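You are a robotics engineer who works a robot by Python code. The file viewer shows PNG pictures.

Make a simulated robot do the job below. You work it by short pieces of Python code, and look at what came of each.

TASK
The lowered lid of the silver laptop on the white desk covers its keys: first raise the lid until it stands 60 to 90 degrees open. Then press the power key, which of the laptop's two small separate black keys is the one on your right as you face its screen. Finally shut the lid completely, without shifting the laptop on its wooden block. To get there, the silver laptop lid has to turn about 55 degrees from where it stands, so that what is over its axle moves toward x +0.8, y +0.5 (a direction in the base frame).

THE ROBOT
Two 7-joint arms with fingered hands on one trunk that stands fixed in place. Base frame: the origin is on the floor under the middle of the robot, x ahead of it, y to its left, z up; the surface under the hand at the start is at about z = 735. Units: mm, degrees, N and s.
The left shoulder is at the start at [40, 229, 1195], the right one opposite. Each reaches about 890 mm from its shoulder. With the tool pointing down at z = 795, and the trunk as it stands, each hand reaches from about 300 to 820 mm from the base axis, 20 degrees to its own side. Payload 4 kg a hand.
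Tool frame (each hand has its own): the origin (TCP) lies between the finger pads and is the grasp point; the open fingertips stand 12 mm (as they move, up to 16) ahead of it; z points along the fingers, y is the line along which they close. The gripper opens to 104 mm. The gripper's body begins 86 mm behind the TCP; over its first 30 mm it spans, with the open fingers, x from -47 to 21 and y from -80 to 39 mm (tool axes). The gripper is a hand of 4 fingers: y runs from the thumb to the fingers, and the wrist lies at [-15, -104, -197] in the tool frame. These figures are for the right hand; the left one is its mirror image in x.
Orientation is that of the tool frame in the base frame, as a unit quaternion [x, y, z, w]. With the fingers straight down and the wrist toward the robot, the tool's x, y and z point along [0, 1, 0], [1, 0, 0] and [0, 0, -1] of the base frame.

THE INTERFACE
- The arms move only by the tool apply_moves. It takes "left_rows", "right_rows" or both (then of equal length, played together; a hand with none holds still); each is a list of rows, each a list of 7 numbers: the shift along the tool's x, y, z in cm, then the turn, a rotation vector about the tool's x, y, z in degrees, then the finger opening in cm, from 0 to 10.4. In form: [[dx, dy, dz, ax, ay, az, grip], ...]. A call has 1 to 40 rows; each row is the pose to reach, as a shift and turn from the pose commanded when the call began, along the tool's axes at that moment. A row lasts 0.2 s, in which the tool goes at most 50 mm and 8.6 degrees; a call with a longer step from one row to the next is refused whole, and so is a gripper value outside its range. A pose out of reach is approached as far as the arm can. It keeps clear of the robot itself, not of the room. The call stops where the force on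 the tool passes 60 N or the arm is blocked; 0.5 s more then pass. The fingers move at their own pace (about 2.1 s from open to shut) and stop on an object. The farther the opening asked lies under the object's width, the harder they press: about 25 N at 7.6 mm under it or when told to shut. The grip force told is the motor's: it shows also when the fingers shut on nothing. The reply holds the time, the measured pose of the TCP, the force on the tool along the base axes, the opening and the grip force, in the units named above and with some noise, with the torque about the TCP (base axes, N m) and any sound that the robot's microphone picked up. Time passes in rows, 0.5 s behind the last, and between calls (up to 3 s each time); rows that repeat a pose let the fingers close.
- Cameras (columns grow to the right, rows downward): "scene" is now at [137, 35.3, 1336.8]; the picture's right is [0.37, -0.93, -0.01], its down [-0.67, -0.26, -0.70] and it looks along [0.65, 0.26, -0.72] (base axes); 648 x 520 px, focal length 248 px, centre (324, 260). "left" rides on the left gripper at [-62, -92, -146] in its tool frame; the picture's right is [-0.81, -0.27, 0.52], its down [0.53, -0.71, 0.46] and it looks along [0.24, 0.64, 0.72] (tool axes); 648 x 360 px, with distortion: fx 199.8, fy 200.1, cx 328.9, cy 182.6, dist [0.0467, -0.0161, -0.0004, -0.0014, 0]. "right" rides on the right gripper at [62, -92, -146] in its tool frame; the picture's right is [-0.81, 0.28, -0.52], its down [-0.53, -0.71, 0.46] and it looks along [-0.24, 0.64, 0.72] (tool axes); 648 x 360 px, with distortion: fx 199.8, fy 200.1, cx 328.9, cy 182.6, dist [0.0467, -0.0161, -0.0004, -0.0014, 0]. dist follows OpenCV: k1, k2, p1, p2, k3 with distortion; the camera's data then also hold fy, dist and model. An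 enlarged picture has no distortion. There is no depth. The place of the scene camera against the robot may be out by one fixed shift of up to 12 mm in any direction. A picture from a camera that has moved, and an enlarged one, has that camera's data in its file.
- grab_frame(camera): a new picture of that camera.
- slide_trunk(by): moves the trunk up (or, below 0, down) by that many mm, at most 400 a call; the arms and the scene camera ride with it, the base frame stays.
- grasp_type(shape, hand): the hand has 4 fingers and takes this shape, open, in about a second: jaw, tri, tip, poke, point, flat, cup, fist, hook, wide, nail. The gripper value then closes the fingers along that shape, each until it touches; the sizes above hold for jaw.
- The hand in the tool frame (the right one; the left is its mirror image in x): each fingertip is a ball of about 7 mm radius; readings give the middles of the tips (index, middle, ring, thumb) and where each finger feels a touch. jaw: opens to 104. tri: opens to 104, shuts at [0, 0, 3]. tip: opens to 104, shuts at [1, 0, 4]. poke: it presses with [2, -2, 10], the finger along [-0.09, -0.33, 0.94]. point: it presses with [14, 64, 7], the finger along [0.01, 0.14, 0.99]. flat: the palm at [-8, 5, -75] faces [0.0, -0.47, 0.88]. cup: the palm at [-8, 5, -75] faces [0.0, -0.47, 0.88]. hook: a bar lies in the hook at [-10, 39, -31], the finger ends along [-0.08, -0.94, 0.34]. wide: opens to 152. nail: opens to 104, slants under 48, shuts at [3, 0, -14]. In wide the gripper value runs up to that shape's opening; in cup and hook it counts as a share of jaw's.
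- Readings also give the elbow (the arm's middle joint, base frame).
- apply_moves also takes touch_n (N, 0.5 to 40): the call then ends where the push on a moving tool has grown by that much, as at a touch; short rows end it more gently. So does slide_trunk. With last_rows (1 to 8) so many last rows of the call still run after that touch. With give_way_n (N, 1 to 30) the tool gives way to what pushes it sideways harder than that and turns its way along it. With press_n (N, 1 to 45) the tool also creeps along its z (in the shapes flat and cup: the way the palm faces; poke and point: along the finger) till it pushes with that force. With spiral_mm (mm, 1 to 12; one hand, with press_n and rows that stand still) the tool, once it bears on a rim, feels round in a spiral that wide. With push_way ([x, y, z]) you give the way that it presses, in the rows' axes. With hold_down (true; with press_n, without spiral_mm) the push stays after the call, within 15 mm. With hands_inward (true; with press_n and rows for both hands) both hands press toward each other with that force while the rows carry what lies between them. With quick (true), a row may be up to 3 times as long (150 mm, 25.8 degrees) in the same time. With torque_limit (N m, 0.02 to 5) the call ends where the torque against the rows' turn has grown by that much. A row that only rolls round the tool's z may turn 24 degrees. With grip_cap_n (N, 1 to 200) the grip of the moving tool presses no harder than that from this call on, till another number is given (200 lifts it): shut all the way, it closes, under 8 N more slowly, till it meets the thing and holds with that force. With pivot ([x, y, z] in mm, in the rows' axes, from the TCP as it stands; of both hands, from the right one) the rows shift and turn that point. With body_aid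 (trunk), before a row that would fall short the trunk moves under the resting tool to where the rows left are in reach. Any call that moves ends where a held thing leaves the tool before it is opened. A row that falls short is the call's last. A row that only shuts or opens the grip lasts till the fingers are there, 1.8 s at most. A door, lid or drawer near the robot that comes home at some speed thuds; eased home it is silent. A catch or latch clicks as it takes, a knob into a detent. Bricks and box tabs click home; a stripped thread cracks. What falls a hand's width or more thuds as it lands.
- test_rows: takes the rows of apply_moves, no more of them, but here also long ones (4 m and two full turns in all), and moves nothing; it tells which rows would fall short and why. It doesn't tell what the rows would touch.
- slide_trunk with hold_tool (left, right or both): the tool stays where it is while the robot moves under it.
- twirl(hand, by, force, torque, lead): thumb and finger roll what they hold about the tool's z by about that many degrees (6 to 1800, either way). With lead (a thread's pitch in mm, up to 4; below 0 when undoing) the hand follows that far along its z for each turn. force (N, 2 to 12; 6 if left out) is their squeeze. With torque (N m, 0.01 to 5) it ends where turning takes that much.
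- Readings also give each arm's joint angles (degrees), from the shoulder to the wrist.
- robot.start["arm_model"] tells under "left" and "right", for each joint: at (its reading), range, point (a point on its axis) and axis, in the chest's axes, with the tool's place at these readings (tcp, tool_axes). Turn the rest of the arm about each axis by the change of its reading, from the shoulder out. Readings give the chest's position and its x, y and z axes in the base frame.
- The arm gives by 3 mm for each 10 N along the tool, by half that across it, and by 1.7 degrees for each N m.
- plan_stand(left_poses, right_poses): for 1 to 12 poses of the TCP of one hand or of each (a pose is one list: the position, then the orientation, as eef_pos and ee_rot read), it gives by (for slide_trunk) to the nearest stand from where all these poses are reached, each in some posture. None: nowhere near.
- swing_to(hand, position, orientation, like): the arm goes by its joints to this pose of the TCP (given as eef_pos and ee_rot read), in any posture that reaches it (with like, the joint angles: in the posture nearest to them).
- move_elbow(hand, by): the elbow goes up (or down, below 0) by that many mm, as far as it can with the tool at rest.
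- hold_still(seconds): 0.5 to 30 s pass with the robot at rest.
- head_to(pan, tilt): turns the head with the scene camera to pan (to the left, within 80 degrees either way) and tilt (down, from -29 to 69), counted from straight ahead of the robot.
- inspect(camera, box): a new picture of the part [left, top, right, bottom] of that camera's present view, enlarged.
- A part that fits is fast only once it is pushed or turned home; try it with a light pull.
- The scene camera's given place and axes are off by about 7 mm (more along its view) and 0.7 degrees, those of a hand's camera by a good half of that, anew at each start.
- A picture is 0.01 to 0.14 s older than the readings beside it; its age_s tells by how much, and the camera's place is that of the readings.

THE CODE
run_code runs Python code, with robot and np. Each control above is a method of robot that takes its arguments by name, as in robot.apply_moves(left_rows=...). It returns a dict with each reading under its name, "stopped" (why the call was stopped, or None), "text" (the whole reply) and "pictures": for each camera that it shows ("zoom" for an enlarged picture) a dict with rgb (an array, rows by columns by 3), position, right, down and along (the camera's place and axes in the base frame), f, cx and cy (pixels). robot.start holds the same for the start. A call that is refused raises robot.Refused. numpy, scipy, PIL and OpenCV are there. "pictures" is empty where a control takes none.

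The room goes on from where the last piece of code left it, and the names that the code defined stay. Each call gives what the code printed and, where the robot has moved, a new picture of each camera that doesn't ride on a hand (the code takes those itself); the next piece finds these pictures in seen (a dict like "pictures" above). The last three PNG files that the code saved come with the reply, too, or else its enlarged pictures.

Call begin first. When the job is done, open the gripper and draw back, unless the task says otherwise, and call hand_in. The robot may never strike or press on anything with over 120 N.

Request:
begin()

```text
The code runs in /workdir/runs/start0.
time: 0.0
left_eef_pos: [520.9, 304.1, 1223.9]
left_ee_rot: [0.708, 0.707, 0.0, 0.0]
left_wrist_force: [0.1, -0.4, -0.1]
left_wrist_torque: [0.0, -0.01, -0.03]
left_opening: 103.4
left_grip_force: 0.0
left_shape: jaw
left_fingertips: [[-6.6, 58.4, 3.8], [10.8, 59.4, 3.8], [28.7, 60.1, -0.1], [0.6, -59.2, 2.4]]
left_joint angles: [89.4, 56.0, -45.8, 108.6, 73.4, -106.3, 42.1]
left_elbow: [251.6, 501.5, 1211.4]
right_eef_pos: [570.2, -134.9, 1270.4]
right_ee_rot: [0.708, 0.706, 0.0, 0.0]
right_wrist_force: [0.9, 0.3, -0.1]
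right_wrist_torque: [-0.02, -0.03, -0.02]
right_opening: 103.5
right_grip_force: 0.1
right_shape: jaw
right_fingertips: [[6.1, 57.7, 2.7], [-11.3, 58.7, 3.9], [-28.9, 58.4, 0.2], [-0.4, -58.5, 2.3]]
right_joint angles: [115.8, 34.0, -77.7, 92.9, -99.7, 96.1, -122.6]
right_elbow: [307.9, -393.9, 1333.9]
trunk travel left (down, up): [-400.0, 107.0]
chest position: [16.2, -0.2, 1193.7]
chest axes: [[0.9999, -0.0005, -0.0136], [0.0005, 1.0, 0.0], [0.0136, 0.0, 0.9999]]
head pan, tilt: [21.7, 45.0]
at 0 s; pictures: scene
```

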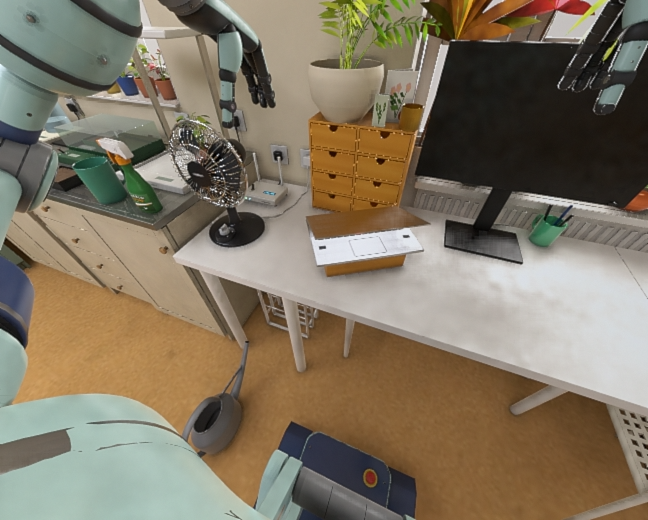

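```python
from PIL import Image
import json
print({k:(v if k!='pictures' else None) for k,v in robot.start.items()})
p=robot.start['pictures']['scene']
print({k:v for k,v in p.items() if k!='rgb'})
z=robot.inspect(camera='scene',box=[290,180,450,300])
zp=z['pictures']['zoom']
print({k:v for k,v in zp.items() if k!='rgb'}, zp['rgb'].shape)
Image.fromarray(zp['rgb']).save('z.png')
for c in ['left','right']:
    r=robot.grab_frame(camera=c)
    p=r['pictures'][c]
    print({k:v for k,v in p.items() if k!='rgb'})
    Image.fromarray(p['rgb']).save(c+'.png')
```

```text
{'stopped': None, 'text': 'time: 0.0\nleft_eef_pos: [520.9, 304.1, 1223.9]\nleft_ee_rot: [0.708, 0.707, 0.0, 0.0]\nleft_wrist_force: [0.1, -0.4, -0.1]\nleft_wrist_torque: [0.0, -0.01, -0.03]\nleft_opening: 103.4\nleft_grip_force: 0.0\nleft_shape: jaw\nleft_fingertips: [[-6.6, 58.4, 3.8], [10.8, 59.4, 3.8], [28.7, 60.1, -0.1], [0.6, -59.2, 2.4]]\nleft_joint angles: [89.4, 56.0, -45.8, 108.6, 73.4, -106.3, 42.1]\nleft_elbow: [251.6, 501.5, 1211.4]\nright_eef_pos: [570.2, -134.9, 1270.4]\nright_ee_rot: [0.708, 0.706, 0.0, 0.0]\nright_wrist_force: [0.9, 0.3, -0.1]\nright_wrist_torque: [-0.02, -0.03, -0.02]\nright_opening: 103.5\nright_grip_force: 0.1\nright_shape: jaw\nright_fingertips: [[6.1, 57.7, 2.7], [-11.3, 58.7, 3.9], [-28.9, 58.4, 0.2], [-0.4, -58.5, 2.3]]\nright_joint angles: [115.8, 34.0, -77.7, 92.9, -99.7, 96.1, -122.6]\nright_elbow: [307.9, -393.9, 1333.9]\ntrunk travel left (down, up): [-400.0, 107.0]\nchest position: [16.2, -0.2, 1193.7]\nchest axes: [[0.9999, -0.0005, -0.0136], [0.0005, 1.0, 0.0], [0.0136, 0.0, 0.9999]]\nhead pan, tilt: [21.7, 45.0]', 'time': 0.0, 'left_eef_pos': [520.9, 304.1, 1223.9], 'left_ee_rot': [0.708, 0.707, 0.0, 0.0], 'left_wrist_force': [0.1, -0.4, -0.1], 'left_wrist_torque':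 [0.0, -0.01, -0.03], 'left_opening': 103.4, 'left_grip_force': 0.0, 'left_shape': 'jaw', 'left_fingertips': [[-6.6, 58.4, 3.8], [10.8, 59.4, 3.8], [28.7, 60.1, -0.1], [0.6, -59.2, 2.4]], 'left_joint angles': [89.4, 56.0, -45.8, 108.6, 73.4, -106.3, 42.1], 'left_elbow': [251.6, 501.5, 1211.4], 'right_eef_pos': [570.2, -134.9, 1270.4], 'right_ee_rot': [0.708, 0.706, 0.0, 0.0], 'right_wrist_force': [0.9, 0.3, -0.1], 'right_wrist_torque': [-0.02, -0.03, -0.02], 'right_opening': 103.5, 'right_grip_force': 0.1, 'right_shape': 'jaw', 'right_fingertips': [[6.1, 57.7, 2.7], [-11.3, 58.7, 3.9], [-28.9, 58.4, 0.2], [-0.4, -58.5, 2.3]], 'right_joint angles': [115.8, 34.0, -77.7, 92.9, -99.7, 96.1, -122.6], 'right_elbow': [307.9, -393.9, 1333.9], 'trunk travel left (down, up)': [-400.0, 107.0], 'chest position': [16.2, -0.2, 1193.7], 'chest axes': [[0.9999, -0.0005, -0.0136], [0.0005, 1.0, 0.0], [0.0136, 0.0, 0.9999]], 'head pan, tilt': [21.7, 45.0], 'pictures': None, 'arm_model': {'left': {'at': [89.36, 55.98, -45.78, 108.57, 73.4, -106.29, 42.09], 'range': [[-66.0, 170.0], [-23.0, 147.0], [-147.0, 147.0], [2.0, 144.0], [-164.0, 164.0], [-115.0, 115.0], [-172.0, 172.0]], 'point': [[23.7, 157.9, 0.7], [23.7, 228.9, 0.7], [81.5, 314.5, 0.8], [234.5, 502.2, 22.4], [295.0, 457.2, 96.1], [377.3, 319.1, 238.1], [411.5, 319.2, 195.1]], 'axis': [[0.0, -1.0, 0.0], [-0.0025, 0.0, 1.0], [-0.5594, -0.8289, -0.0014], [0.5799, -0.3902, -0.7152], [-0.3833, 0.644, -0.6621], [-0.5233, -0.7421, -0.4189], [-0.623, -0.0022, 0.7822]], 'slides': [False, False, False, False, False, False, False], 'tcp': [487.0, 304.6, 43.7], 'tool_axes': [[-0.0014, 1.0, 0.0018], [0.9996, 0.0013, 0.0268], [0.0268, 0.0018, -0.9996]]}, 'right': {'at': [115.85, 33.97, -77.66, 92.92, -99.7, 96.14, -122.58], 'range': [[-66.0,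 170.0], [-23.0, 147.0], [-147.0, 147.0], [2.0, 144.0], [-164.0, 164.0], [-115.0, 115.0], [-172.0, 172.0]], 'point': [[23.7, -157.9, 0.7], [23.7, -228.9, 0.7], [100.3, -286.7, 39.1], [291.0, -396.8, 142.0], [349.9, -328.0, 196.0], [425.8, -148.3, 285.2], [460.1, -148.4, 242.2]], 'axis': [[0.0, -1.0, 0.0], [0.4482, 0.0, -0.8939], [0.7413, -0.5588, 0.3717], [-0.5446, -0.1772, 0.8198], [0.354, 0.8376, 0.4162], [-0.6578, 0.5393, -0.5258], [0.6232, -0.0024, -0.7821]], 'slides': [False, False, False, False, False, False, False], 'tcp': [535.6, -133.8, 90.9], 'tool_axes': [[0.0022, 1.0, -0.0014], [0.9996, -0.0022, 0.0271], [0.0271, -0.0014, -0.9996]]}}}
{'position': array([ 137. ,   35.3, 1336.8]), 'right': array([ 0.3689, -0.9294, -0.005 ]), 'down': array([-0.6673, -0.2611, -0.6975]), 'along': array([ 0.647 ,  0.2607, -0.7165]), 'f': 248.1, 'cx': 324.0, 'cy': 260.0, 'age_s': 0.03}
{'position': array([ 137. ,   35.3, 1336.8]), 'right': array([ 0.3689, -0.9294, -0.005 ]), 'down': array([-0.6673, -0.2611, -0.6975]), 'along': array([ 0.647 ,  0.2607, -0.7165]), 'f': 1005.0, 'cx': 137.7, 'cy': 341.0, 'age_s': 0.03} (520, 648, 3)
{'position': array([ 428.7,  242.9, 1368.7]), 'right': array([-0.2754, -0.8099, -0.5179]), 'down': array([-0.7146,  0.5329, -0.4533]), 'along': array([ 0.6431,  0.2452, -0.7255]), 'f': 199.8, 'cx': 328.9, 'cy': 182.6, 'fy': 200.1, 'dist': array([ 0.0467, -0.0161, -0.0004, -0.0014,  0.    ]), 'model': 'radial', 'age_s': 0.02}
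{'position': array([ 478.7,  -72. , 1415. ]), 'right': array([ 0.273 , -0.8096,  0.5194]), 'down': array([-0.7146, -0.5322, -0.454 ]), 'along': array([ 0.644 , -0.2473, -0.7239]), 'f': 199.8, 'cx': 328.9, 'cy': 182.6, 'fy': 200.1, 'dist': array([ 0.0467, -0.0161, -0.0004, -0.0014,  0.    ]), 'model': 'radial', 'age_s': 0.038}
at 0 s; pictures: z.png, left.png, right.png
```

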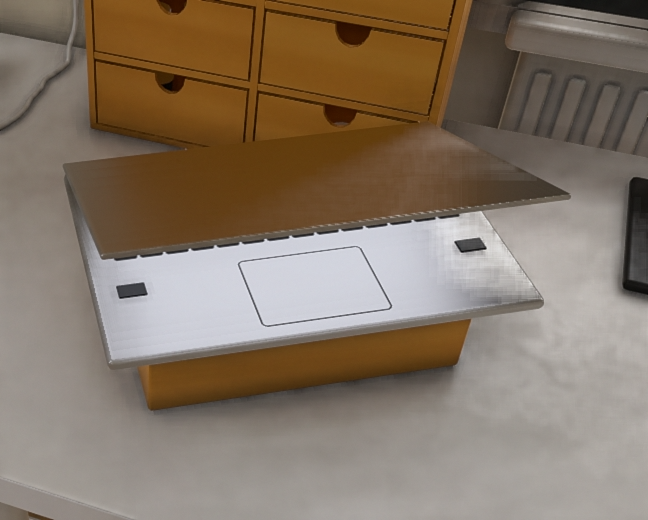

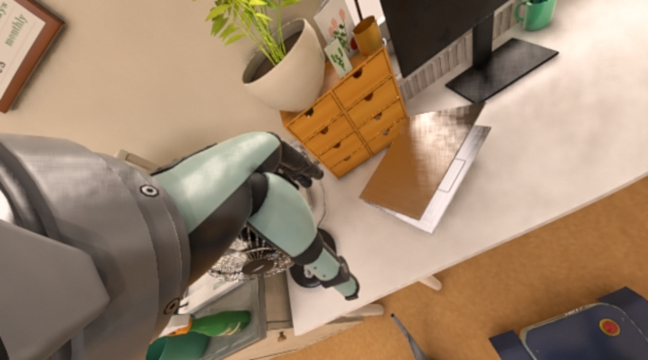

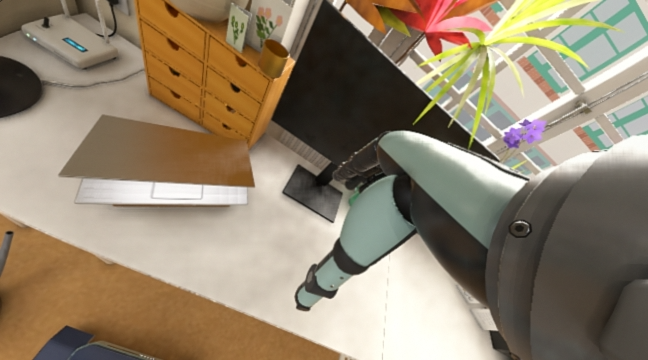

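```python
Z={}
Z['s']=zp
Z['l']=robot.inspect(camera='left',box=[340,90,520,250])['pictures']['zoom']
Z['r']=robot.inspect(camera='right',box=[45,95,275,225])['pictures']['zoom']
for k in Z:
    print(k,{a:v for a,v in Z[k].items() if a!='rgb'}, Z[k]['rgb'].shape)
    im=Image.fromarray(Z[k]['rgb']); im.resize((im.width*2,im.height*2),Image.LANCZOS).save(f'z{k}.png')
```

```text
s {'position': array([ 137. ,   35.3, 1336.8]), 'right': array([ 0.3689, -0.9294, -0.005 ]), 'down': array([-0.6673, -0.2611, -0.6975]), 'along': array([ 0.647 ,  0.2607, -0.7165]), 'f': 1005.0, 'cx': 137.7, 'cy': 341.0, 'age_s': 0.03} (520, 648, 3)
l {'position': array([ 428.7,  242.9, 1368.7]), 'right': array([-0.2754, -0.8099, -0.5179]), 'down': array([-0.7146,  0.5329, -0.4533]), 'along': array([ 0.6431,  0.2452, -0.7255]), 'f': 452.4, 'cx': 100.2, 'cy': 207.4, 'age_s': 0.02} (359, 648, 3)
r {'position': array([ 478.7,  -72. , 1415. ]), 'right': array([ 0.273 , -0.8096,  0.5194]), 'down': array([-0.7146, -0.5322, -0.454 ]), 'along': array([ 0.644 , -0.2473, -0.7239]), 'f': 558.3, 'cx': 781.9, 'cy': 241.5, 'age_s': 0.038} (359, 648, 3)
at 0 s; pictures: zs.png, zl.png, zr.png
```

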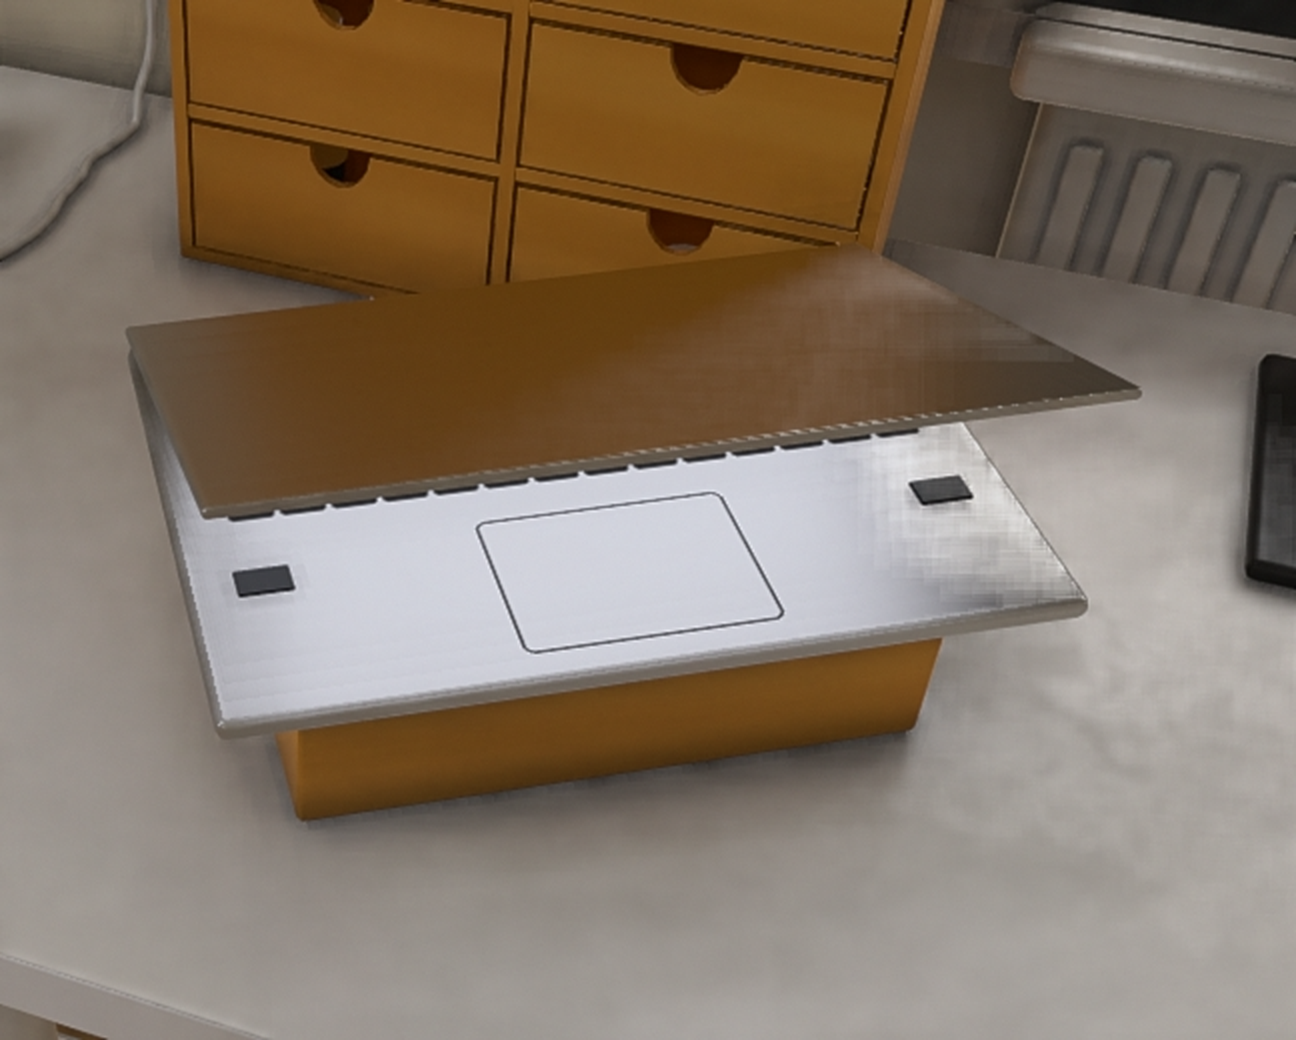

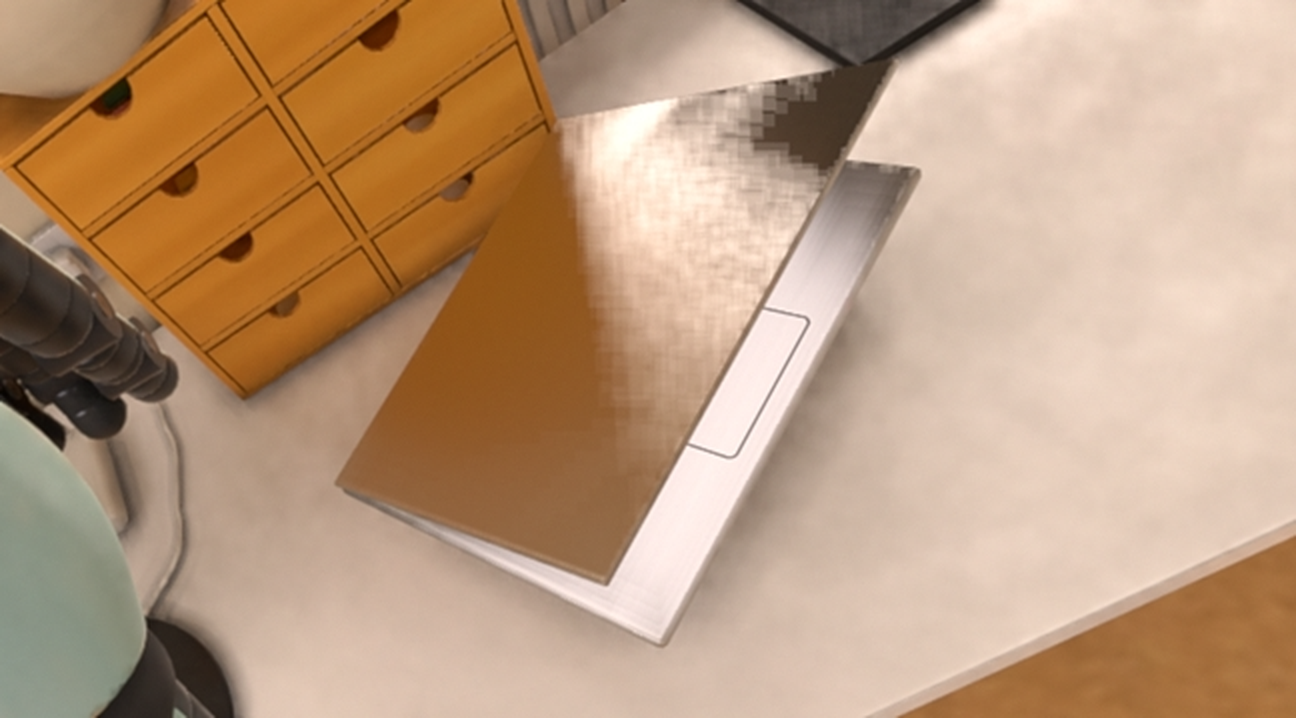

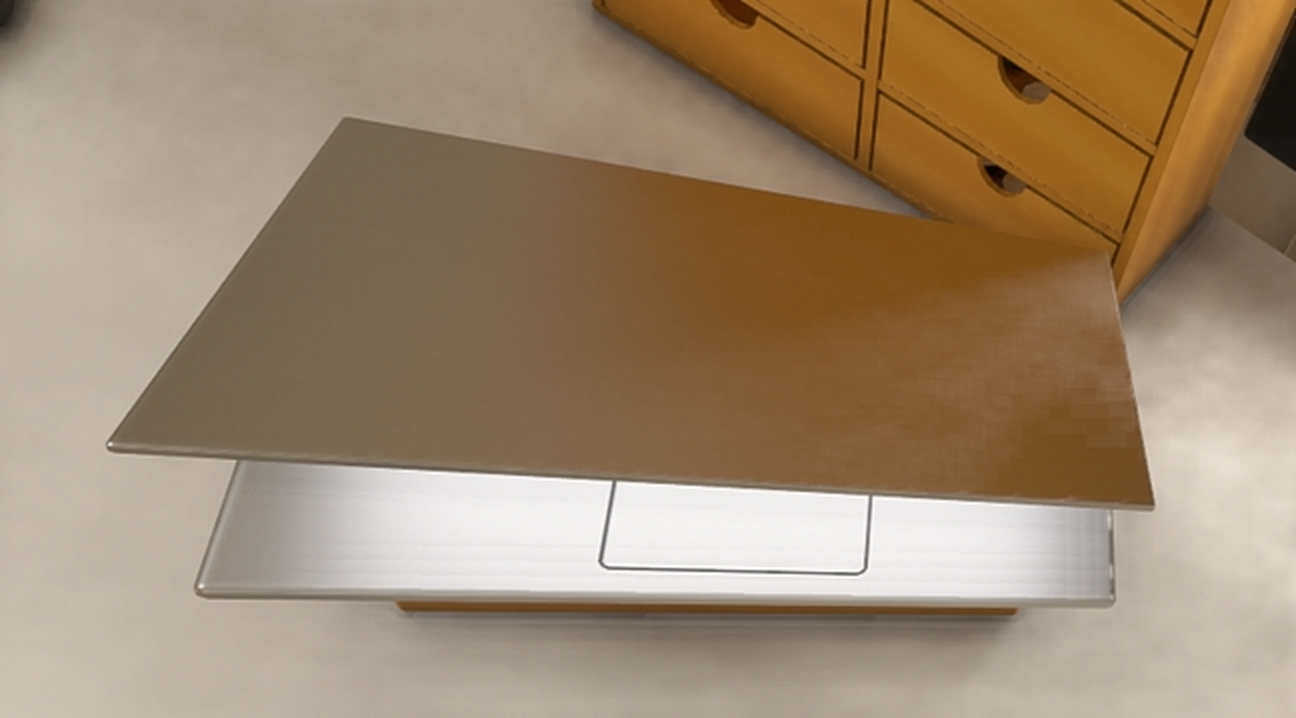

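```python
def ray(p,u,v,s=1):
    u=(u+0.5)/s-0.5 if s!=1 else u; v=(v+0.5)/s-0.5 if s!=1 else v
    d=p['right']*(u-p['cx'])/p['f']+p['down']*(v-p['cy'])/p.get('fy',p['f'])+p['along']
    return np.array(p['position'],float), d/np.linalg.norm(d)
def tri(rays):
    A=np.zeros((3,3));b=np.zeros(3)
    for o,d in rays:
        M=np.eye(3)-np.outer(d,d);A+=M;b+=M@o
    x=np.linalg.solve(A,b)
    return x,[round(float(np.linalg.norm(np.cross(x-o,d))),1) for o,d in rays]
def onz(r,z):
    o,d=r; return o+d*(z-o[2])/d[2]
def proj(p,X):
    d=np.array(X)-p['position']; w=d@p['along']
    return np.array([p['cx']+p['f']*(d@p['right'])/w, p['cy']+p.get('fy',p['f'])*(d@p['down'])/w])
pts={'lidFL':{'s':(204,508),'l':(608,580),'r':(109,443)},
'lidFR':{'s':(1140,389),'l':(893,62),'r':(1153,505)},
'lidBL':{'s':(127,329),'l':(337,484),'r':(345,118)},
'lidBR':{'s':(868,245),'l':(556,120),'r':(1108,253)},
'baseFL':{'s':(220,724),'l':(663,641),'r':(198,588)},
'baseFR':{'s':(1086,599),'l':(918,170),'r':(1113,597)},
'padFL':{'s':(527,655),'l':(735,459),'r':(599,568)},
'padFR':{'s':(786,617),'l':(811,318),'r':(866,574)},
'blkFL':{'s':(302,821),'r':(399,611)},
'blkFR':{'s':(914,729),'r':(1016,615)},
'drawBL':{'s':(183,255),'l':(245,398),'r':(594,8)},
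}
P={}
for n,o in pts.items():
    x,e=tri([ray(Z[k],*uv,2) for k,uv in o.items()]);P[n]=x
    print(n,x.round(1),e)
    if 'l' in o: print('    lr',tri([ray(Z[k],*o[k],2) for k in 'lr'])[0].round(1))
for a,b in [('lidFL','lidFR'),('lidBL','lidBR'),('baseFL','baseFR'),('lidFL','lidBL'),('lidFR','lidBR'),('baseFL','lidBL')]:
    d=P[b]-P[a];print(a,b,d.round(1),np.linalg.norm(d).round(1),np.degrees(np.arctan2(d[1],d[0])).round(1),np.degrees(np.arcsin(d[2]/np.linalg.norm(d))).round(1))
```

```text
lidFL [596.9 237.4 903.7] [7.7, 6.8, 3.8]
    lr [597.2 232.3 908.1]
lidFR [777.6 -43.3 899.8] [7.2, 3.6, 6.7]
    lr [780.3 -48.2 896. ]
lidBL [782.6 355.  819.3] [8.3, 6.5, 3.4]
    lr [780.9 348.3 825.1]
lidBR [967.1  70.4 815.6] [5.3, 4.3, 5.5]
    lr [969.   67.6 813.9]
baseFL [585.7 229.3 813.9] [7.8, 7.1, 4.3]
    lr [586.1 224.4 818.8]
baseFR [764.4 -50.7 812.9] [7.6, 3.8, 5.9]
    lr [766.3 -55.4 810.3]
padFL [657.8 137.7 814.5] [7.4, 6.1, 5.0]
    lr [658.2 133.7 816.7]
padFR [712.1  52.9 814.3] [7.7, 5.4, 6.1]
    lr [713.1  48.8 813.9]
blkFL [627.2 218.  715.2] [4.7, 4.7]
blkFR [770.2  -5.7 713.1] [7.0, 7.0]
drawBL [989.8 421.1 712.8] [10.0, 8.4, 4.0]
    lr [983.9 411.6 723.2]
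lidFL lidFR [ 180.7 -280.7   -3.9] 333.9 -57.2 -0.7
lidBL lidBR [ 184.5 -284.6   -3.6] 339.2 -57.0 -0.6
baseFL baseFR [ 178.7 -280.    -1. ] 332.1 -57.4 -0.2
lidFL lidBL [185.7 117.6 -84.5] 235.5 32.3 -21.0
lidFR lidBR [189.5 113.7 -84.2] 236.5 31.0 -20.9
baseFL lidBL [196.9 125.7   5.4] 233.7 32.5 1.3
at 0 s; pictures: none, as the robot has not moved
```

```python
from scipy.spatial.transform import Rotation as Rot, Slerp
K=np.array([0,0,1.])
S={'last':robot.start}
def upd(r):
    if 'left_eef_pos' in r: S['last']=r
    return r
def pose(h):
    r=S['last']; return np.array(r[h+'_eef_pos'],float), Rot.from_quat(r[h+'_ee_rot'])
def show(r,h):
    print('t',r['time'],'stop',r['stopped'],'pos',r[h+'_eef_pos'],'F',r[h+'_wrist_force'],'T',r[h+'_wrist_torque'],'open',r[h+'_opening'],'j',r[h+'_joint angles'],'elb',r[h+'_elbow'])
    for l in r['text'].split('\n'):
        if not l.startswith(('left_','right_','time','chest','trunk','head')) or 'touch' in l or 'mean' in l: print('   >',l)
def orient(head,a,roll=0):
    h=np.radians(head);a=np.radians(a)
    u=np.array([np.cos(h),np.sin(h),0]);z=u*np.cos(a)-K*np.sin(a);y=u*np.sin(a)+K*np.cos(a)
    return Rot.from_matrix(np.c_[np.cross(y,z),y,z])*Rot.from_rotvec([0,0,np.radians(roll)])
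def rows_for(h,poses,grip,base=None):
    p0,R0=base or pose(h)
    return [list(map(float,np.r_[R0.inv().apply(p-p0)/10,np.degrees((R0.inv()*R).as_rotvec()),grip])) for p,R in poses]
def line(p0,R0,p1,R1,step=30,astep=6):
    n=int(max(1,np.ceil(np.linalg.norm(p1-p0)/step),np.ceil(np.degrees((R0.inv()*R1).magnitude())/astep)))
    sl=Slerp([0,1],Rot.concatenate([R0,R1]))
    return [(p0+(p1-p0)*t,sl(t)) for t in np.arange(1,n+1)/n]
def goto(h,p,R=None,grip=10.4,step=30,astep=6,test=False,**kw):
    p0,R0=pose(h); R=R0 if R is None else R
    rows=rows_for(h,line(p0,R0,np.array(p,float),R,step,astep),grip)
    if test:
        r=robot.test_rows(**{h+'_rows':rows}); print(r['text']); return r
    r=upd(robot.apply_moves(**{h+'_rows':rows},**kw)); show(r,h); return r
hd=32.6
U=np.array([np.cos(np.radians(hd)),np.sin(np.radians(hd)),0]);V=np.cross(K,U)
H=np.array([873,209,822.])
def lidpt(ang,r,v=0,n=0):
    a=np.radians(ang); return H+r*(-U*np.cos(a)+K*np.sin(a))+v*V+n*(U*np.sin(a)+K*np.cos(a))
for h in ['left','right']:
  for ang,a in [(21,21),(50,40),(75,45),(75,60),(75,75)]:
    ps=[list(lidpt(ang,215))+list(orient(hd,a).as_quat())]
    print(h,ang,a,robot.plan_stand(**{h+'_poses':ps})['text'])
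key=onz(ray(Z['s'],941,489,2),818);print(key, onz(ray(Z['s'],263,580,2),818))
for h in ['left','right']:
  for he,a in [(32,60),(0,60),(32,45),(0,45),(-20,60)]:
    print(h,he,a,robot.plan_stand(**{h+'_poses':[list(key)+list(orient(he,a).as_quat())]})['text'])
```

```text
left 21 21 by: -300.0
left 50 40 by: -100.0
left 75 45 by: -100.0
left 75 60 by: None
left 75 75 by: None
right 21 21 by: -300.0
right 50 40 by: -100.0
right 75 45 by: None
right 75 60 by: None
right 75 75 by: None
[801.07863001  18.00800874 818.        ] [654.09519734 248.62597869 818.        ]
left 32 60 by: None
left 0 60 by: -200.0
left 32 45 by: None
left 0 45 by: -300.0
left -20 60 by: -200.0
right 32 60 by: -200.0
right 0 60 by: -200.0
right 32 45 by: -300.0
right 0 45 by: -300.0
right -20 60 by: None
at 0 s; pictures: scene
```

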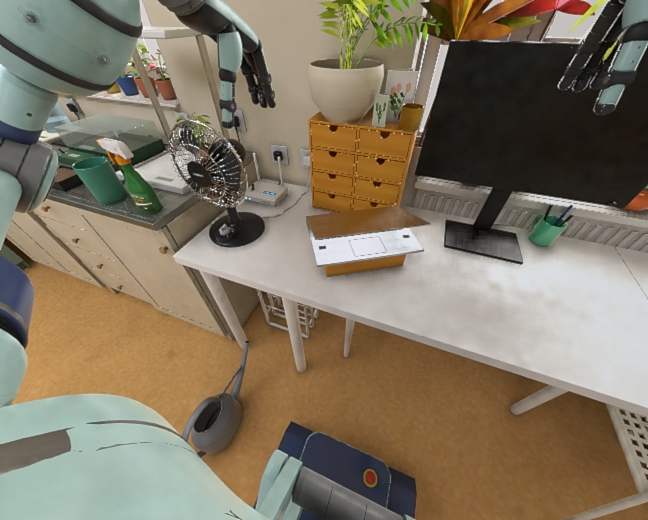

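```python
from scipy.optimize import least_squares
AM=robot.start['arm_model']
def fk(h,q,chest=None,axes=None,links=False):
    m=AM[h]; R=np.eye(3); t=np.zeros(3); pts=[]
    for i in range(7):
        ax=np.array(m['axis'][i]);pt=np.array(m['point'][i])
        pts.append(R@pt+t)
        Ri=Rot.from_rotvec(ax/np.linalg.norm(ax)*np.radians(q[i]-m['at'][i])).as_matrix()
        t=R@(pt-Ri@pt)+t; R=R@Ri
    p=R@np.array(m['tcp'])+t; Rt=R@np.array(m['tool_axes']).T
    C=np.array(S['last']['chest position']) if chest is None else chest
    A=np.array(S['last']['chest axes']).T if axes is None else axes
    if links: return [C+A@x for x in pts+[p]]
    return C+A@p, A@Rt
for h in ['left','right']:
    print(fk(h,S['last'][h+'_joint angles']))
    print(np.round(fk(h,S['last'][h+'_joint angles'],links=True)))
rng=np.random.default_rng(0)
def ik(h,p,R,dz=0,q0=None,n=6):
    m=AM[h];lo,hi=np.array(m['range']).T; C=np.array(S['last']['chest position'])+[0,0,dz]
    Rm=R.as_matrix()
    def f(q):
        a,b=fk(h,q,C); return np.r_[a-p,300*Rot.from_matrix(Rm.T@b).as_rotvec()]
    out=[]
    for i in range(n):
        x0=np.clip(q0,lo+1,hi-1) if (i==0 and q0 is not None) else rng.uniform(lo,hi)*0.7+0.15*(lo+hi)
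        s=least_squares(f,x0,bounds=(lo,hi),max_nfev=40)
        out.append((np.linalg.norm(s.fun),s.x))
    out.sort(key=lambda x:x[0]); return out
import time
t=time.time()
for h in ['left','right']:
  for ang,he,a in [(21,32,21),(21,0,21),(21,10,10),(75,32,45),(75,0,45),(75,0,20),(75,32,20),(75,0,70)]:
    o=ik(h,lidpt(ang,215),orient(he,a),dz=-200,q0=S['last'][h+'_joint angles'],n=4)
    print(h,ang,he,a,round(o[0][0],1),o[0][1].round())
print(time.time()-t)
```

```text
(array([ 503.75595828,  304.22876109, 1230.95606906]), array([[-1.05468524e-03,  9.99858503e-01,  1.36873698e-02],
       [ 9.99999537e-01,  9.71998858e-04,  2.27166504e-03],
       [ 2.30112016e-03,  1.36872609e-02, -9.99857028e-01]]))
[[  40.  158. 1194.]
 [  40.  229. 1194.]
 [  98.  314. 1193.]
 [ 251.  502. 1213.]
 [ 313.  457. 1286.]
 [ 397.  319. 1427.]
 [ 430.  319. 1383.]
 [ 504.  304. 1231.]]
(array([ 553.22604602, -134.5580991 , 1276.70844415]), array([[ 0.00305522,  0.99987878,  0.01255289],
       [ 0.99999802, -0.00307742, -0.00127435],
       [-0.00128839,  0.01255368, -0.99988115]]))
[[  40. -158. 1194.]
 [  40. -229. 1194.]
 [ 117. -287. 1231.]
 [ 309. -397. 1331.]
 [ 369. -329. 1385.]
 [ 446. -149. 1473.]
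 [ 480. -149. 1429.]
 [ 553. -135. 1277.]]
left 21 32 21 0.0 [  33.  -19.  -17.   82.   86.   51. -116.]
left 21 0 21 0.0 [ 35.  12. -32. 100. -45. -39.  60.]
left 21 10 10 18.5 [ 45.  20. -52.  96. -61. -59.  82.]
left 75 32 45 0.0 [ 89.   8. -65.  50.  -3. -75.  68.]
left 75 0 45 0.0 [126. -23. 146.  68. 155.  21.  63.]
left 75 0 20 0.0 [ 56.   4. -12.  73. -17. -24.  26.]
left 75 32 20 0.0 [  95.   12. -100.   56.  -10.  -78.   99.]
left 75 0 70 0.0 [ 97.  10. -53.  34.  42. -62.  20.]
right 21 32 21 15.8 [ 50.   8. -52.  79. -57. -17.  95.]
right 21 0 21 0.0 [ 63.   0. -74.  76. -44. -69.  88.]
right 21 10 10 0.0 [ 41.  -7. -44.  75.  95.  35. -85.]
right 75 32 45 19.0 [ 102.  -21. -127.   11.  -34.   12.  167.]
right 75 0 45 38.8 [  99.  -23.  -90.   21. -157.   44. -106.]
right 75 0 20 28.1 [ 91. -23. -90.  23. -22. -46. 106.]
right 75 32 20 4.8 [ 87. -21. -49.  11.  34.  13.  14.]
right 75 0 70 81.3 [ 105.  -23.  -90.   16. -122.   51. -130.]
10.134989023208618
at 0 s; pictures: none, as the robot has not moved
```

```python
ps=robot.start['pictures']['scene']
for n,uv in {'fanbase':(236,230),'deskFL':(174,256),'deskF':(400,330),'deskF2':(647,410),'monFL':(444,247),'monFR':(523,263),'cup':(541,243),'drawBL':(312,207)}.items():
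    print(n,onz(ray(ps,*uv),735).round())
o,d=ray(ps,208,163)
for z in [900,950,1000,1050]: print('fan head',onz((o,d),z).round())
import cv2
z=robot.inspect(camera='scene',box=[160,50,310,170])['pictures']['zoom']
im=z['rgb'].copy()
p,R=pose('left'); pm,Rm=fk('left',S['last']['left_joint angles'])
for t in S['last']['left_fingertips']:
    cv2.circle(im,tuple(int(x) for x in proj(z,p+R.apply(t))),4,(255,0,0),-1)
    cv2.circle(im,tuple(int(x) for x in proj(z,pm+Rm@t)),4,(0,0,255),-1)
Image.fromarray(im).save('a.png')
z=robot.inspect(camera='scene',box=[520,20,648,125])['pictures']['zoom']
im=z['rgb'].copy()
p,R=pose('right'); pm,Rm=fk('right',S['last']['right_joint angles'])
for t in S['last']['right_fingertips']:
    cv2.circle(im,tuple(int(x) for x in proj(z,p+R.apply(t))),4,(255,0,0),-1)
    cv2.circle(im,tuple(int(x) for x in proj(z,pm+Rm@t)),4,(0,0,255),-1)
Image.fromarray(im).save('b.png')
```

```text
fanbase [707. 629. 735.]
deskFL [510. 744. 735.]
deskF [513. -29. 735.]
deskF2 [ 518. -547.  735.]
monFL [ 896. -119.  735.]
monFR [ 909. -368.  735.]
cup [1045. -442.  735.]
drawBL [956. 419. 735.]
fan head [865. 824. 900.]
fan head [781. 734. 950.]
fan head [ 698.  644. 1000.]
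fan head [ 615.  553. 1050.]
at 0 s; pictures: a.png, b.png
```

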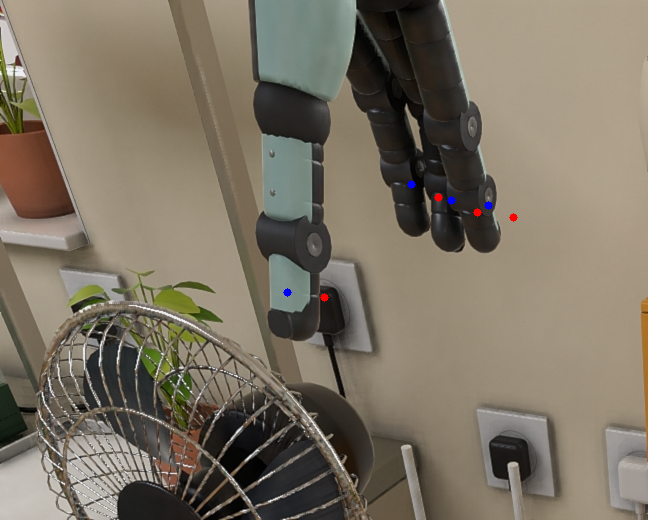

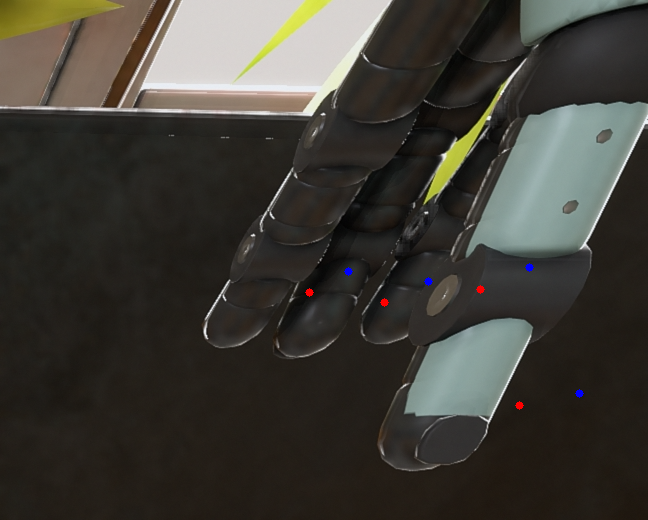

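```python
start_tips={h:[pose(h)[0]+pose(h)[1].apply(t) for t in S['last'][h+'_fingertips']] for h in ['left','right']}
r=upd(robot.slide_trunk(by=-200)); print(r['text'])
for h in ['left','right']:
    print(fk(h,S['last'][h+'_joint angles'])[0])
for c in ['left','right']:
    p=robot.grab_frame(camera=c)['pictures'][c]
    Image.fromarray(p['rgb']).save(c+'.png')
```

```text
time: 3.1
left_eef_pos: [519.0, 303.7, 1025.7]
left_ee_rot: [0.707, 0.707, 0.0, 0.0]
left_wrist_force: [0.4, -0.3, 0.6]
left_wrist_torque: [-0.03, 0.0, -0.01]
left_opening: 103.4
left_grip_force: 0.1
left_shape: jaw
left_fingertips: [[-6.6, 58.4, 3.8], [10.8, 59.4, 3.8], [28.7, 60.1, -0.1], [0.6, -59.2, 2.4]]
left_joint angles: [88.9, 55.6, -45.5, 108.2, 72.9, -106.3, 41.8]
left_elbow: [253.6, 499.1, 1016.1]
right_eef_pos: [569.4, -134.2, 1070.4]
right_ee_rot: [0.708, 0.706, 0.0, 0.0]
right_wrist_force: [-0.2, -0.1, -0.3]
right_wrist_torque: [-0.02, 0.02, 0.02]
right_opening: 103.5
right_grip_force: 0.0
right_shape: jaw
right_fingertips: [[6.1, 57.7, 2.7], [-11.3, 58.7, 3.9], [-28.9, 58.4, 0.2], [-0.4, -58.5, 2.3]]
right_joint angles: [115.5, 33.8, -77.5, 92.6, -100.0, 96.1, -122.8]
right_elbow: [309.8, -396.8, 1134.1]
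trunk travel left (down, up): [-200.0, 307.0]
chest position: [13.6, -0.7, 996.8]
chest axes: [[0.9999, -0.0003, -0.0134], [0.0003, 1.0, 0.0], [0.0134, -0.0001, 0.9999]]
head pan, tilt: [21.7, 45.0]
[ 503.93258374  303.52622383 1032.46853314]
[ 552.42362903 -134.42147585 1079.24007821]
at 3 s; pictures: scene, left.png, right.png
```

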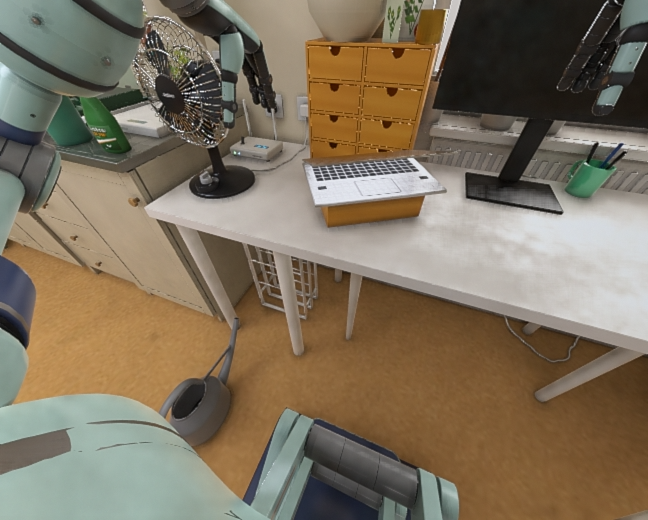

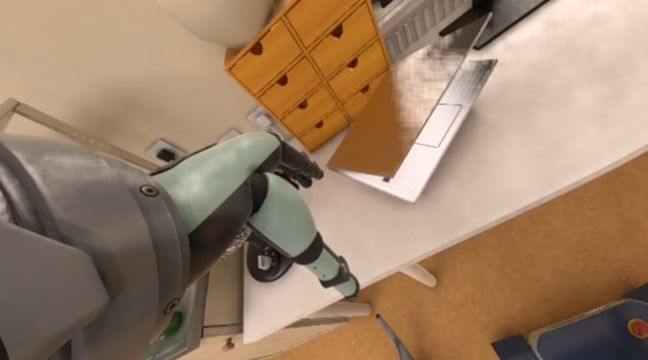

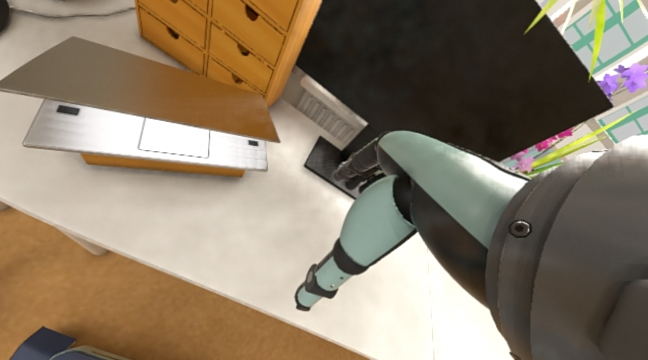

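```python
def zoom(k,cam,box,s=2):
    Z[k]=robot.inspect(camera=cam,box=box)['pictures']['zoom'];Z[k]['cam']=cam
    im=Image.fromarray(Z[k]['rgb']); im.resize((im.width*s,im.height*s),Image.LANCZOS).save(f'z{k}.png')
Z['s']['cam']='scene';Z['l']['cam']='left';Z['r']['cam']='right'
zoom('s2','scene',[295,125,455,245])
zoom('l2','left',[310,5,520,210])
zoom('r2','right',[0,30,295,190])
```

```text
at 3 s; pictures: zs2.png, zl2.png, zr2.png
```

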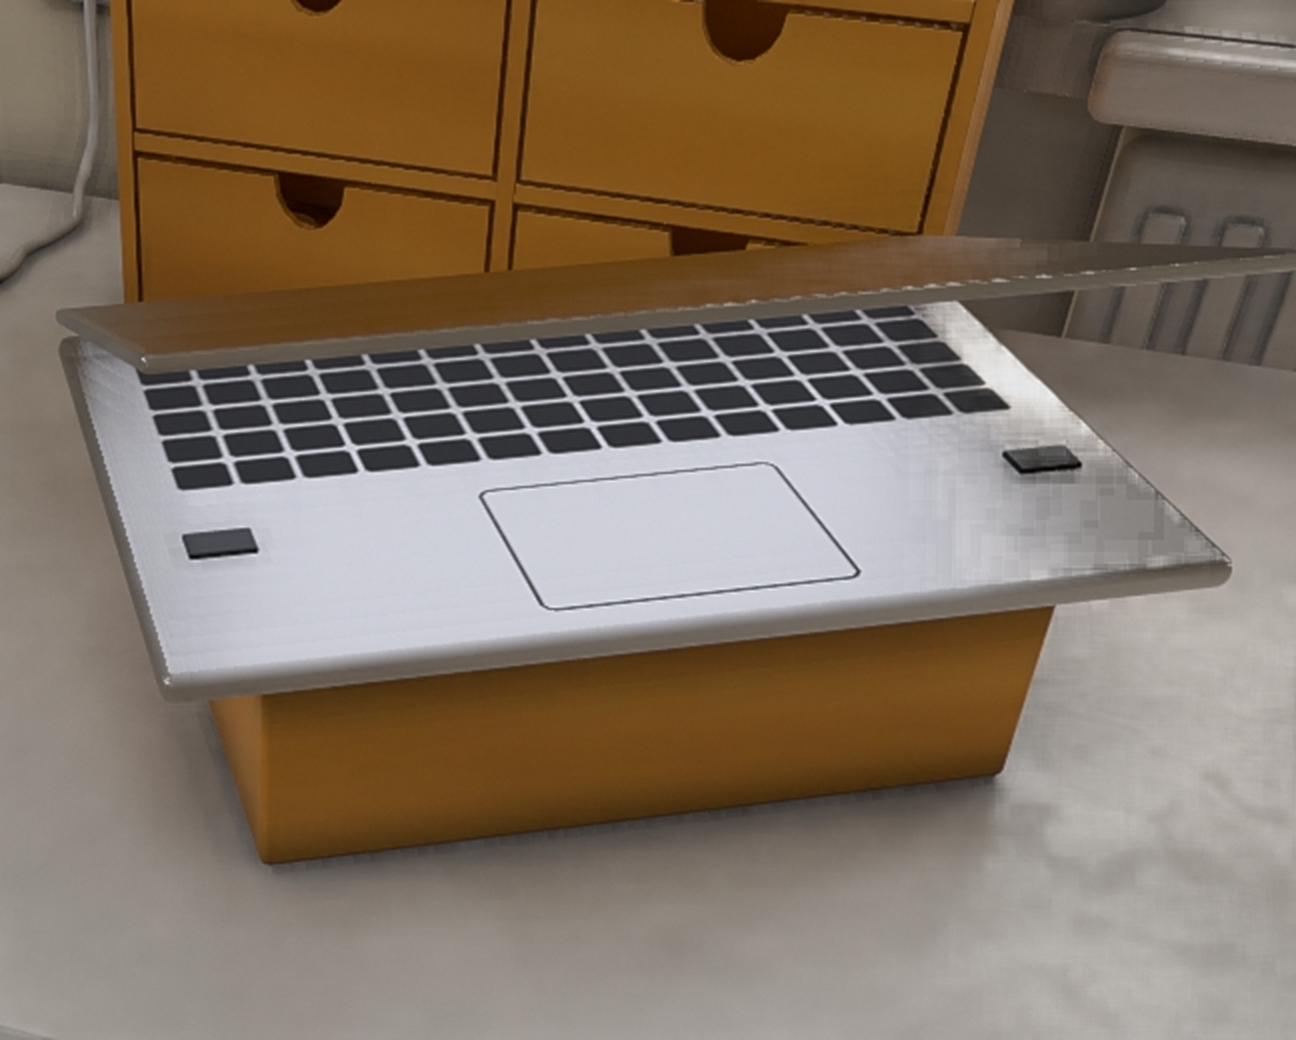

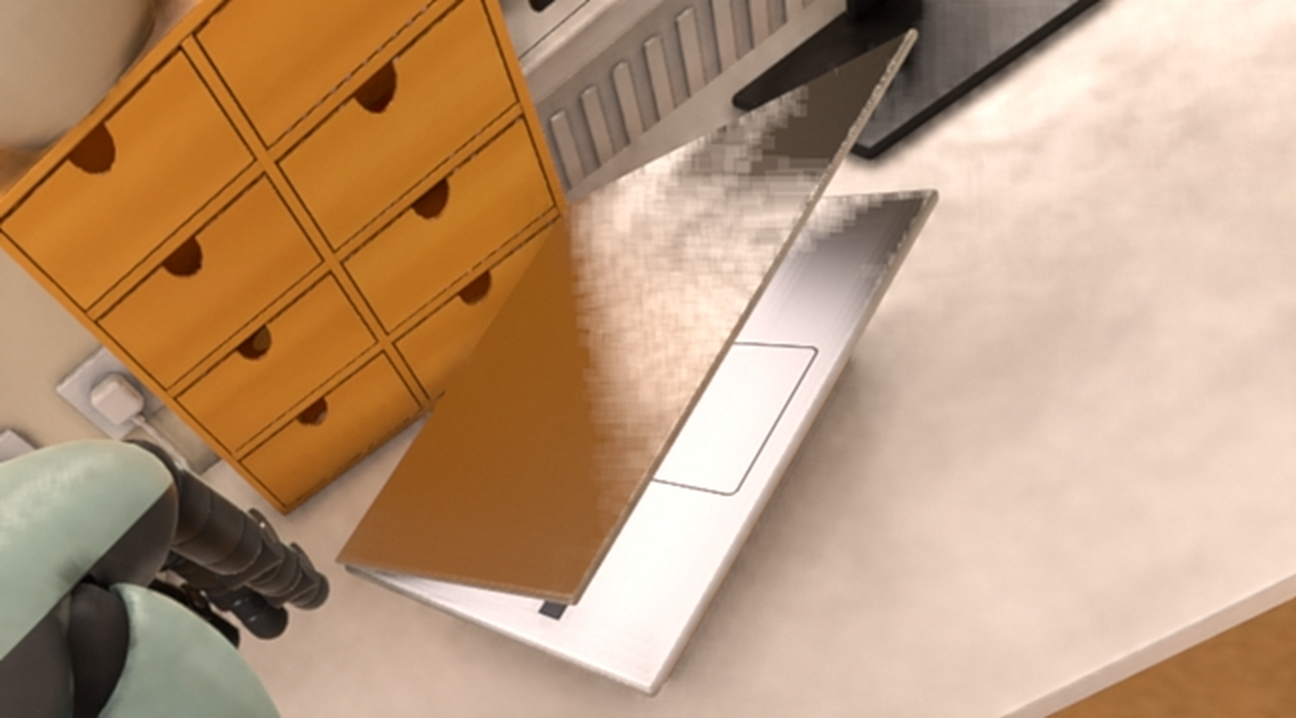

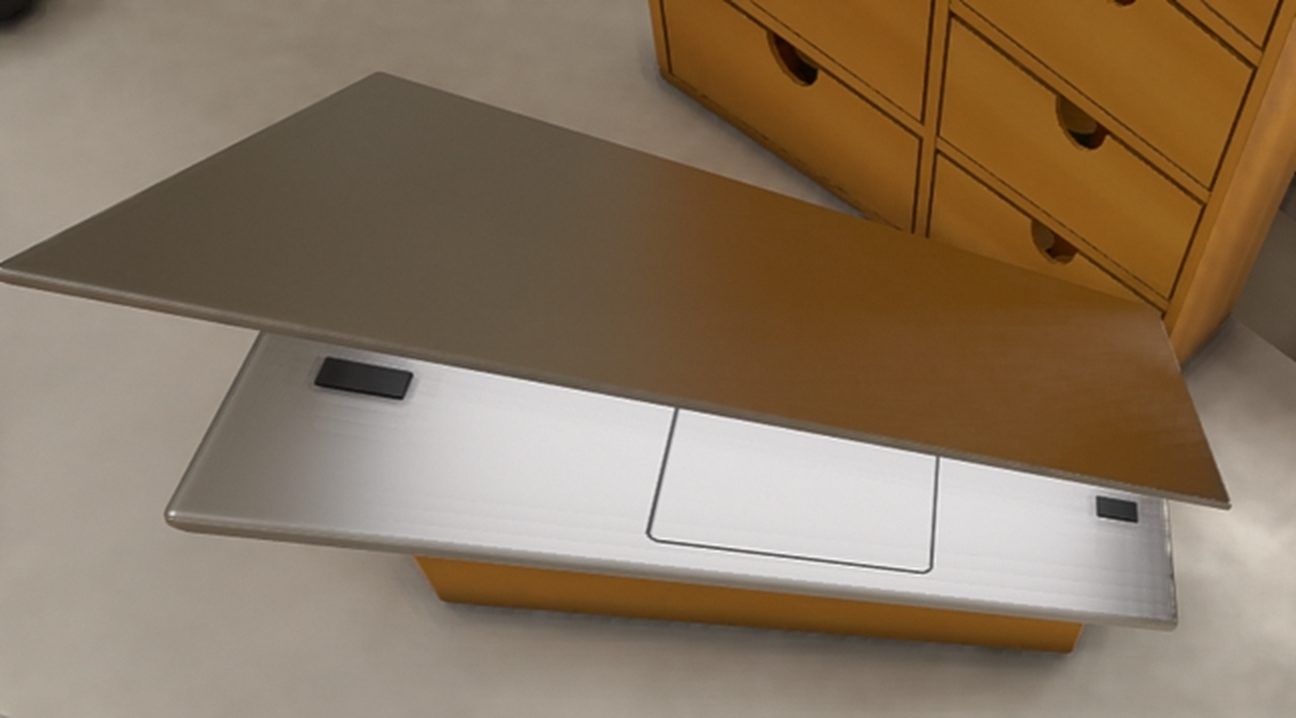

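```python
add={'lidFL':{'s2':(144,357),'l2':(575,600),'r2':(-2,266)},
'lidFR':{'l2':(913,31),'r2':(1229,502)},
'lidBL':{'s2':(57,311),'l2':(338,559),'r2':(378,72)},
'lidBR':{'r2':(1161,318),'l2':(568,207)},
'baseFL':{'s2':(167,682),'l2':(653,690),'r2':(168,515)},
'baseFR':{'s2':(1229,560),'l2':(935,192),'r2':(1175,619)},
'padFL':{'s2':(546,611),'l2':(735,496),'r2':(646,539)},
'padFR':{'s2':(864,576),'l2':(820,347),'r2':(932,574)},
'blkFL':{'s2':(266,864),'r2':(443,602)},
'blkFR':{'s2':(1002,773),'r2':(1073,654)},
'drawBL':{'l2':(286,514),'r2':(661,77)},
'keyL':{'s':(263,579),'s2':(220,540),'r2':(364,377)},
'keyR':{'s':(941,488),'s2':(1042,456),'r2':(1117,508)},
}
for n,o in add.items(): pts.setdefault(n,{}).update(o)
CAL={c:np.zeros(6) for c in ['scene','left','right']}
def corr(p,c):
    A=np.c_[p['right'],p['down'],p['along']]
    B=A@Rot.from_rotvec(np.radians(c[3:])).as_matrix()
    q=dict(p);q['position']=p['position']+A@c[:3];q['right'],q['down'],q['along']=B.T
    return q
def cz(k): return corr(Z[k],CAL[Z[k]['cam']])
known=[]
def ba(verbose=True):
    names=list(pts);cams=['scene','left','right']
    X0=[tri([ray(Z[k],*uv,2) for k,uv in pts[n].items()])[0] for n in names]
    def f(x):
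        C={c:x[6*i:6*i+6] for i,c in enumerate(cams)};X=x[18:].reshape(-1,3)
        cp={k:corr(Z[k],C[Z[k]['cam']]) for k in Z}
        res=[]
        for n,Xn in zip(names,X):
            for k,uv in pts[n].items():
                dep=(Xn-cp[k]['position'])@cp[k]['along']
                res+=list((proj(cp[k],Xn)-((np.array(uv)+.5)/2-.5))*dep/cp[k]['f']/0.9)
        for k,uv,Xn,sg in known:
            dep=(Xn-cp[k]['position'])@cp[k]['along']
            res+=list((proj(cp[k],Xn)-((np.array(uv)+.5)/2-.5))*dep/cp[k]['f']/sg)
        res+=list(C['scene']/[10,10,10,.6,.6,.6])+list(C['left']/[3,3,3,.35,.35,.35])+list(C['right']/[3,3,3,.35,.35,.35])
        return np.array(res)
    s=least_squares(f,np.r_[np.zeros(18),np.ravel(X0)],loss='soft_l1',f_scale=2)
    for i,c in enumerate(cams): CAL[c]=s.x[6*i:6*i+6]
    for n,X in zip(names,s.x[18:].reshape(-1,3)): P[n]=X
    if verbose:
        print({c:CAL[c].round(2) for c in CAL},'rms',np.sqrt(np.mean(s.fun**2)))
        for n in names: print(n,P[n].round(1),tri([ray(cz(k),*uv,2) for k,uv in pts[n].items()])[1])
        for a,b in [('lidFL','lidFR'),('lidBL','lidBR'),('baseFL','baseFR'),('keyL','keyR'),('lidFL','lidBL'),('lidFR','lidBR'),('baseFL','lidBL')]:
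            d=P[b]-P[a];print(a,b,np.linalg.norm(d).round(1),np.degrees(np.arctan2(d[1],d[0])).round(1),np.degrees(np.arcsin(d[2]/np.linalg.norm(d))).round(1))
ba()
```

```text
{'scene': array([ 7.37, -7.  ,  1.91,  0.19,  0.26,  0.58]), 'left': array([ 1.5 ,  1.44, -3.63,  0.17,  0.06,  0.09]), 'right': array([-1.14, -2.37,  2.26,  0.28, -0.28,  0.23])} rms 0.8245827196058313
lidFL [595.2 232.  917.3] [1.2, 1.0, 0.3, 0.5, 0.8, 0.5]
lidFR [770.2 -43.  914. ] [0.6, 1.5, 1.1, 0.7, 0.6]
lidBL [773.7 343.9 840.3] [0.7, 1.2, 1.1, 0.8, 1.0, 0.7]
lidBR [956.   68.2 831.5] [4.0, 1.4, 2.1, 2.4, 2.4]
baseFL [583.7 224.  831. ] [1.2, 0.7, 0.2, 0.8, 0.5, 0.3]
baseFR [757.6 -49.5 828.4] [0.2, 1.5, 1.1, 0.1, 0.2, 1.2]
padFL [654.  134.6 831.3] [0.2, 0.3, 0.6, 0.4, 0.7, 0.4]
padFR [706.8  51.5 830.4] [0.5, 0.5, 0.8, 0.2, 0.8, 0.3]
blkFL [625.1 210.1 739.9] [0.3, 0.4, 0.5, 0.2]
blkFR [763.2  -6.6 736. ] [0.6, 0.6, 0.3, 0.4]
drawBL [970.8 405.7 741.7] [1.5, 0.9, 1.1, 0.7, 1.0]
keyL [655.3 236.5 833.8] [0.6, 0.5, 0.2]
keyR [798.7   9.5 831.7] [0.2, 0.2, 0.2]
lidFL lidFR 325.9 -57.5 -0.6
lidBL lidBR 330.6 -56.5 -1.5
baseFL baseFR 324.1 -57.6 -0.5
keyL keyR 268.5 -57.7 -0.4
lidFL lidBL 224.3 32.1 -20.1
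lidFR lidBR 231.8 30.9 -20.8
baseFL lidBL 224.8 32.3 2.4
at 3 s; pictures: none, as the robot has not moved
```

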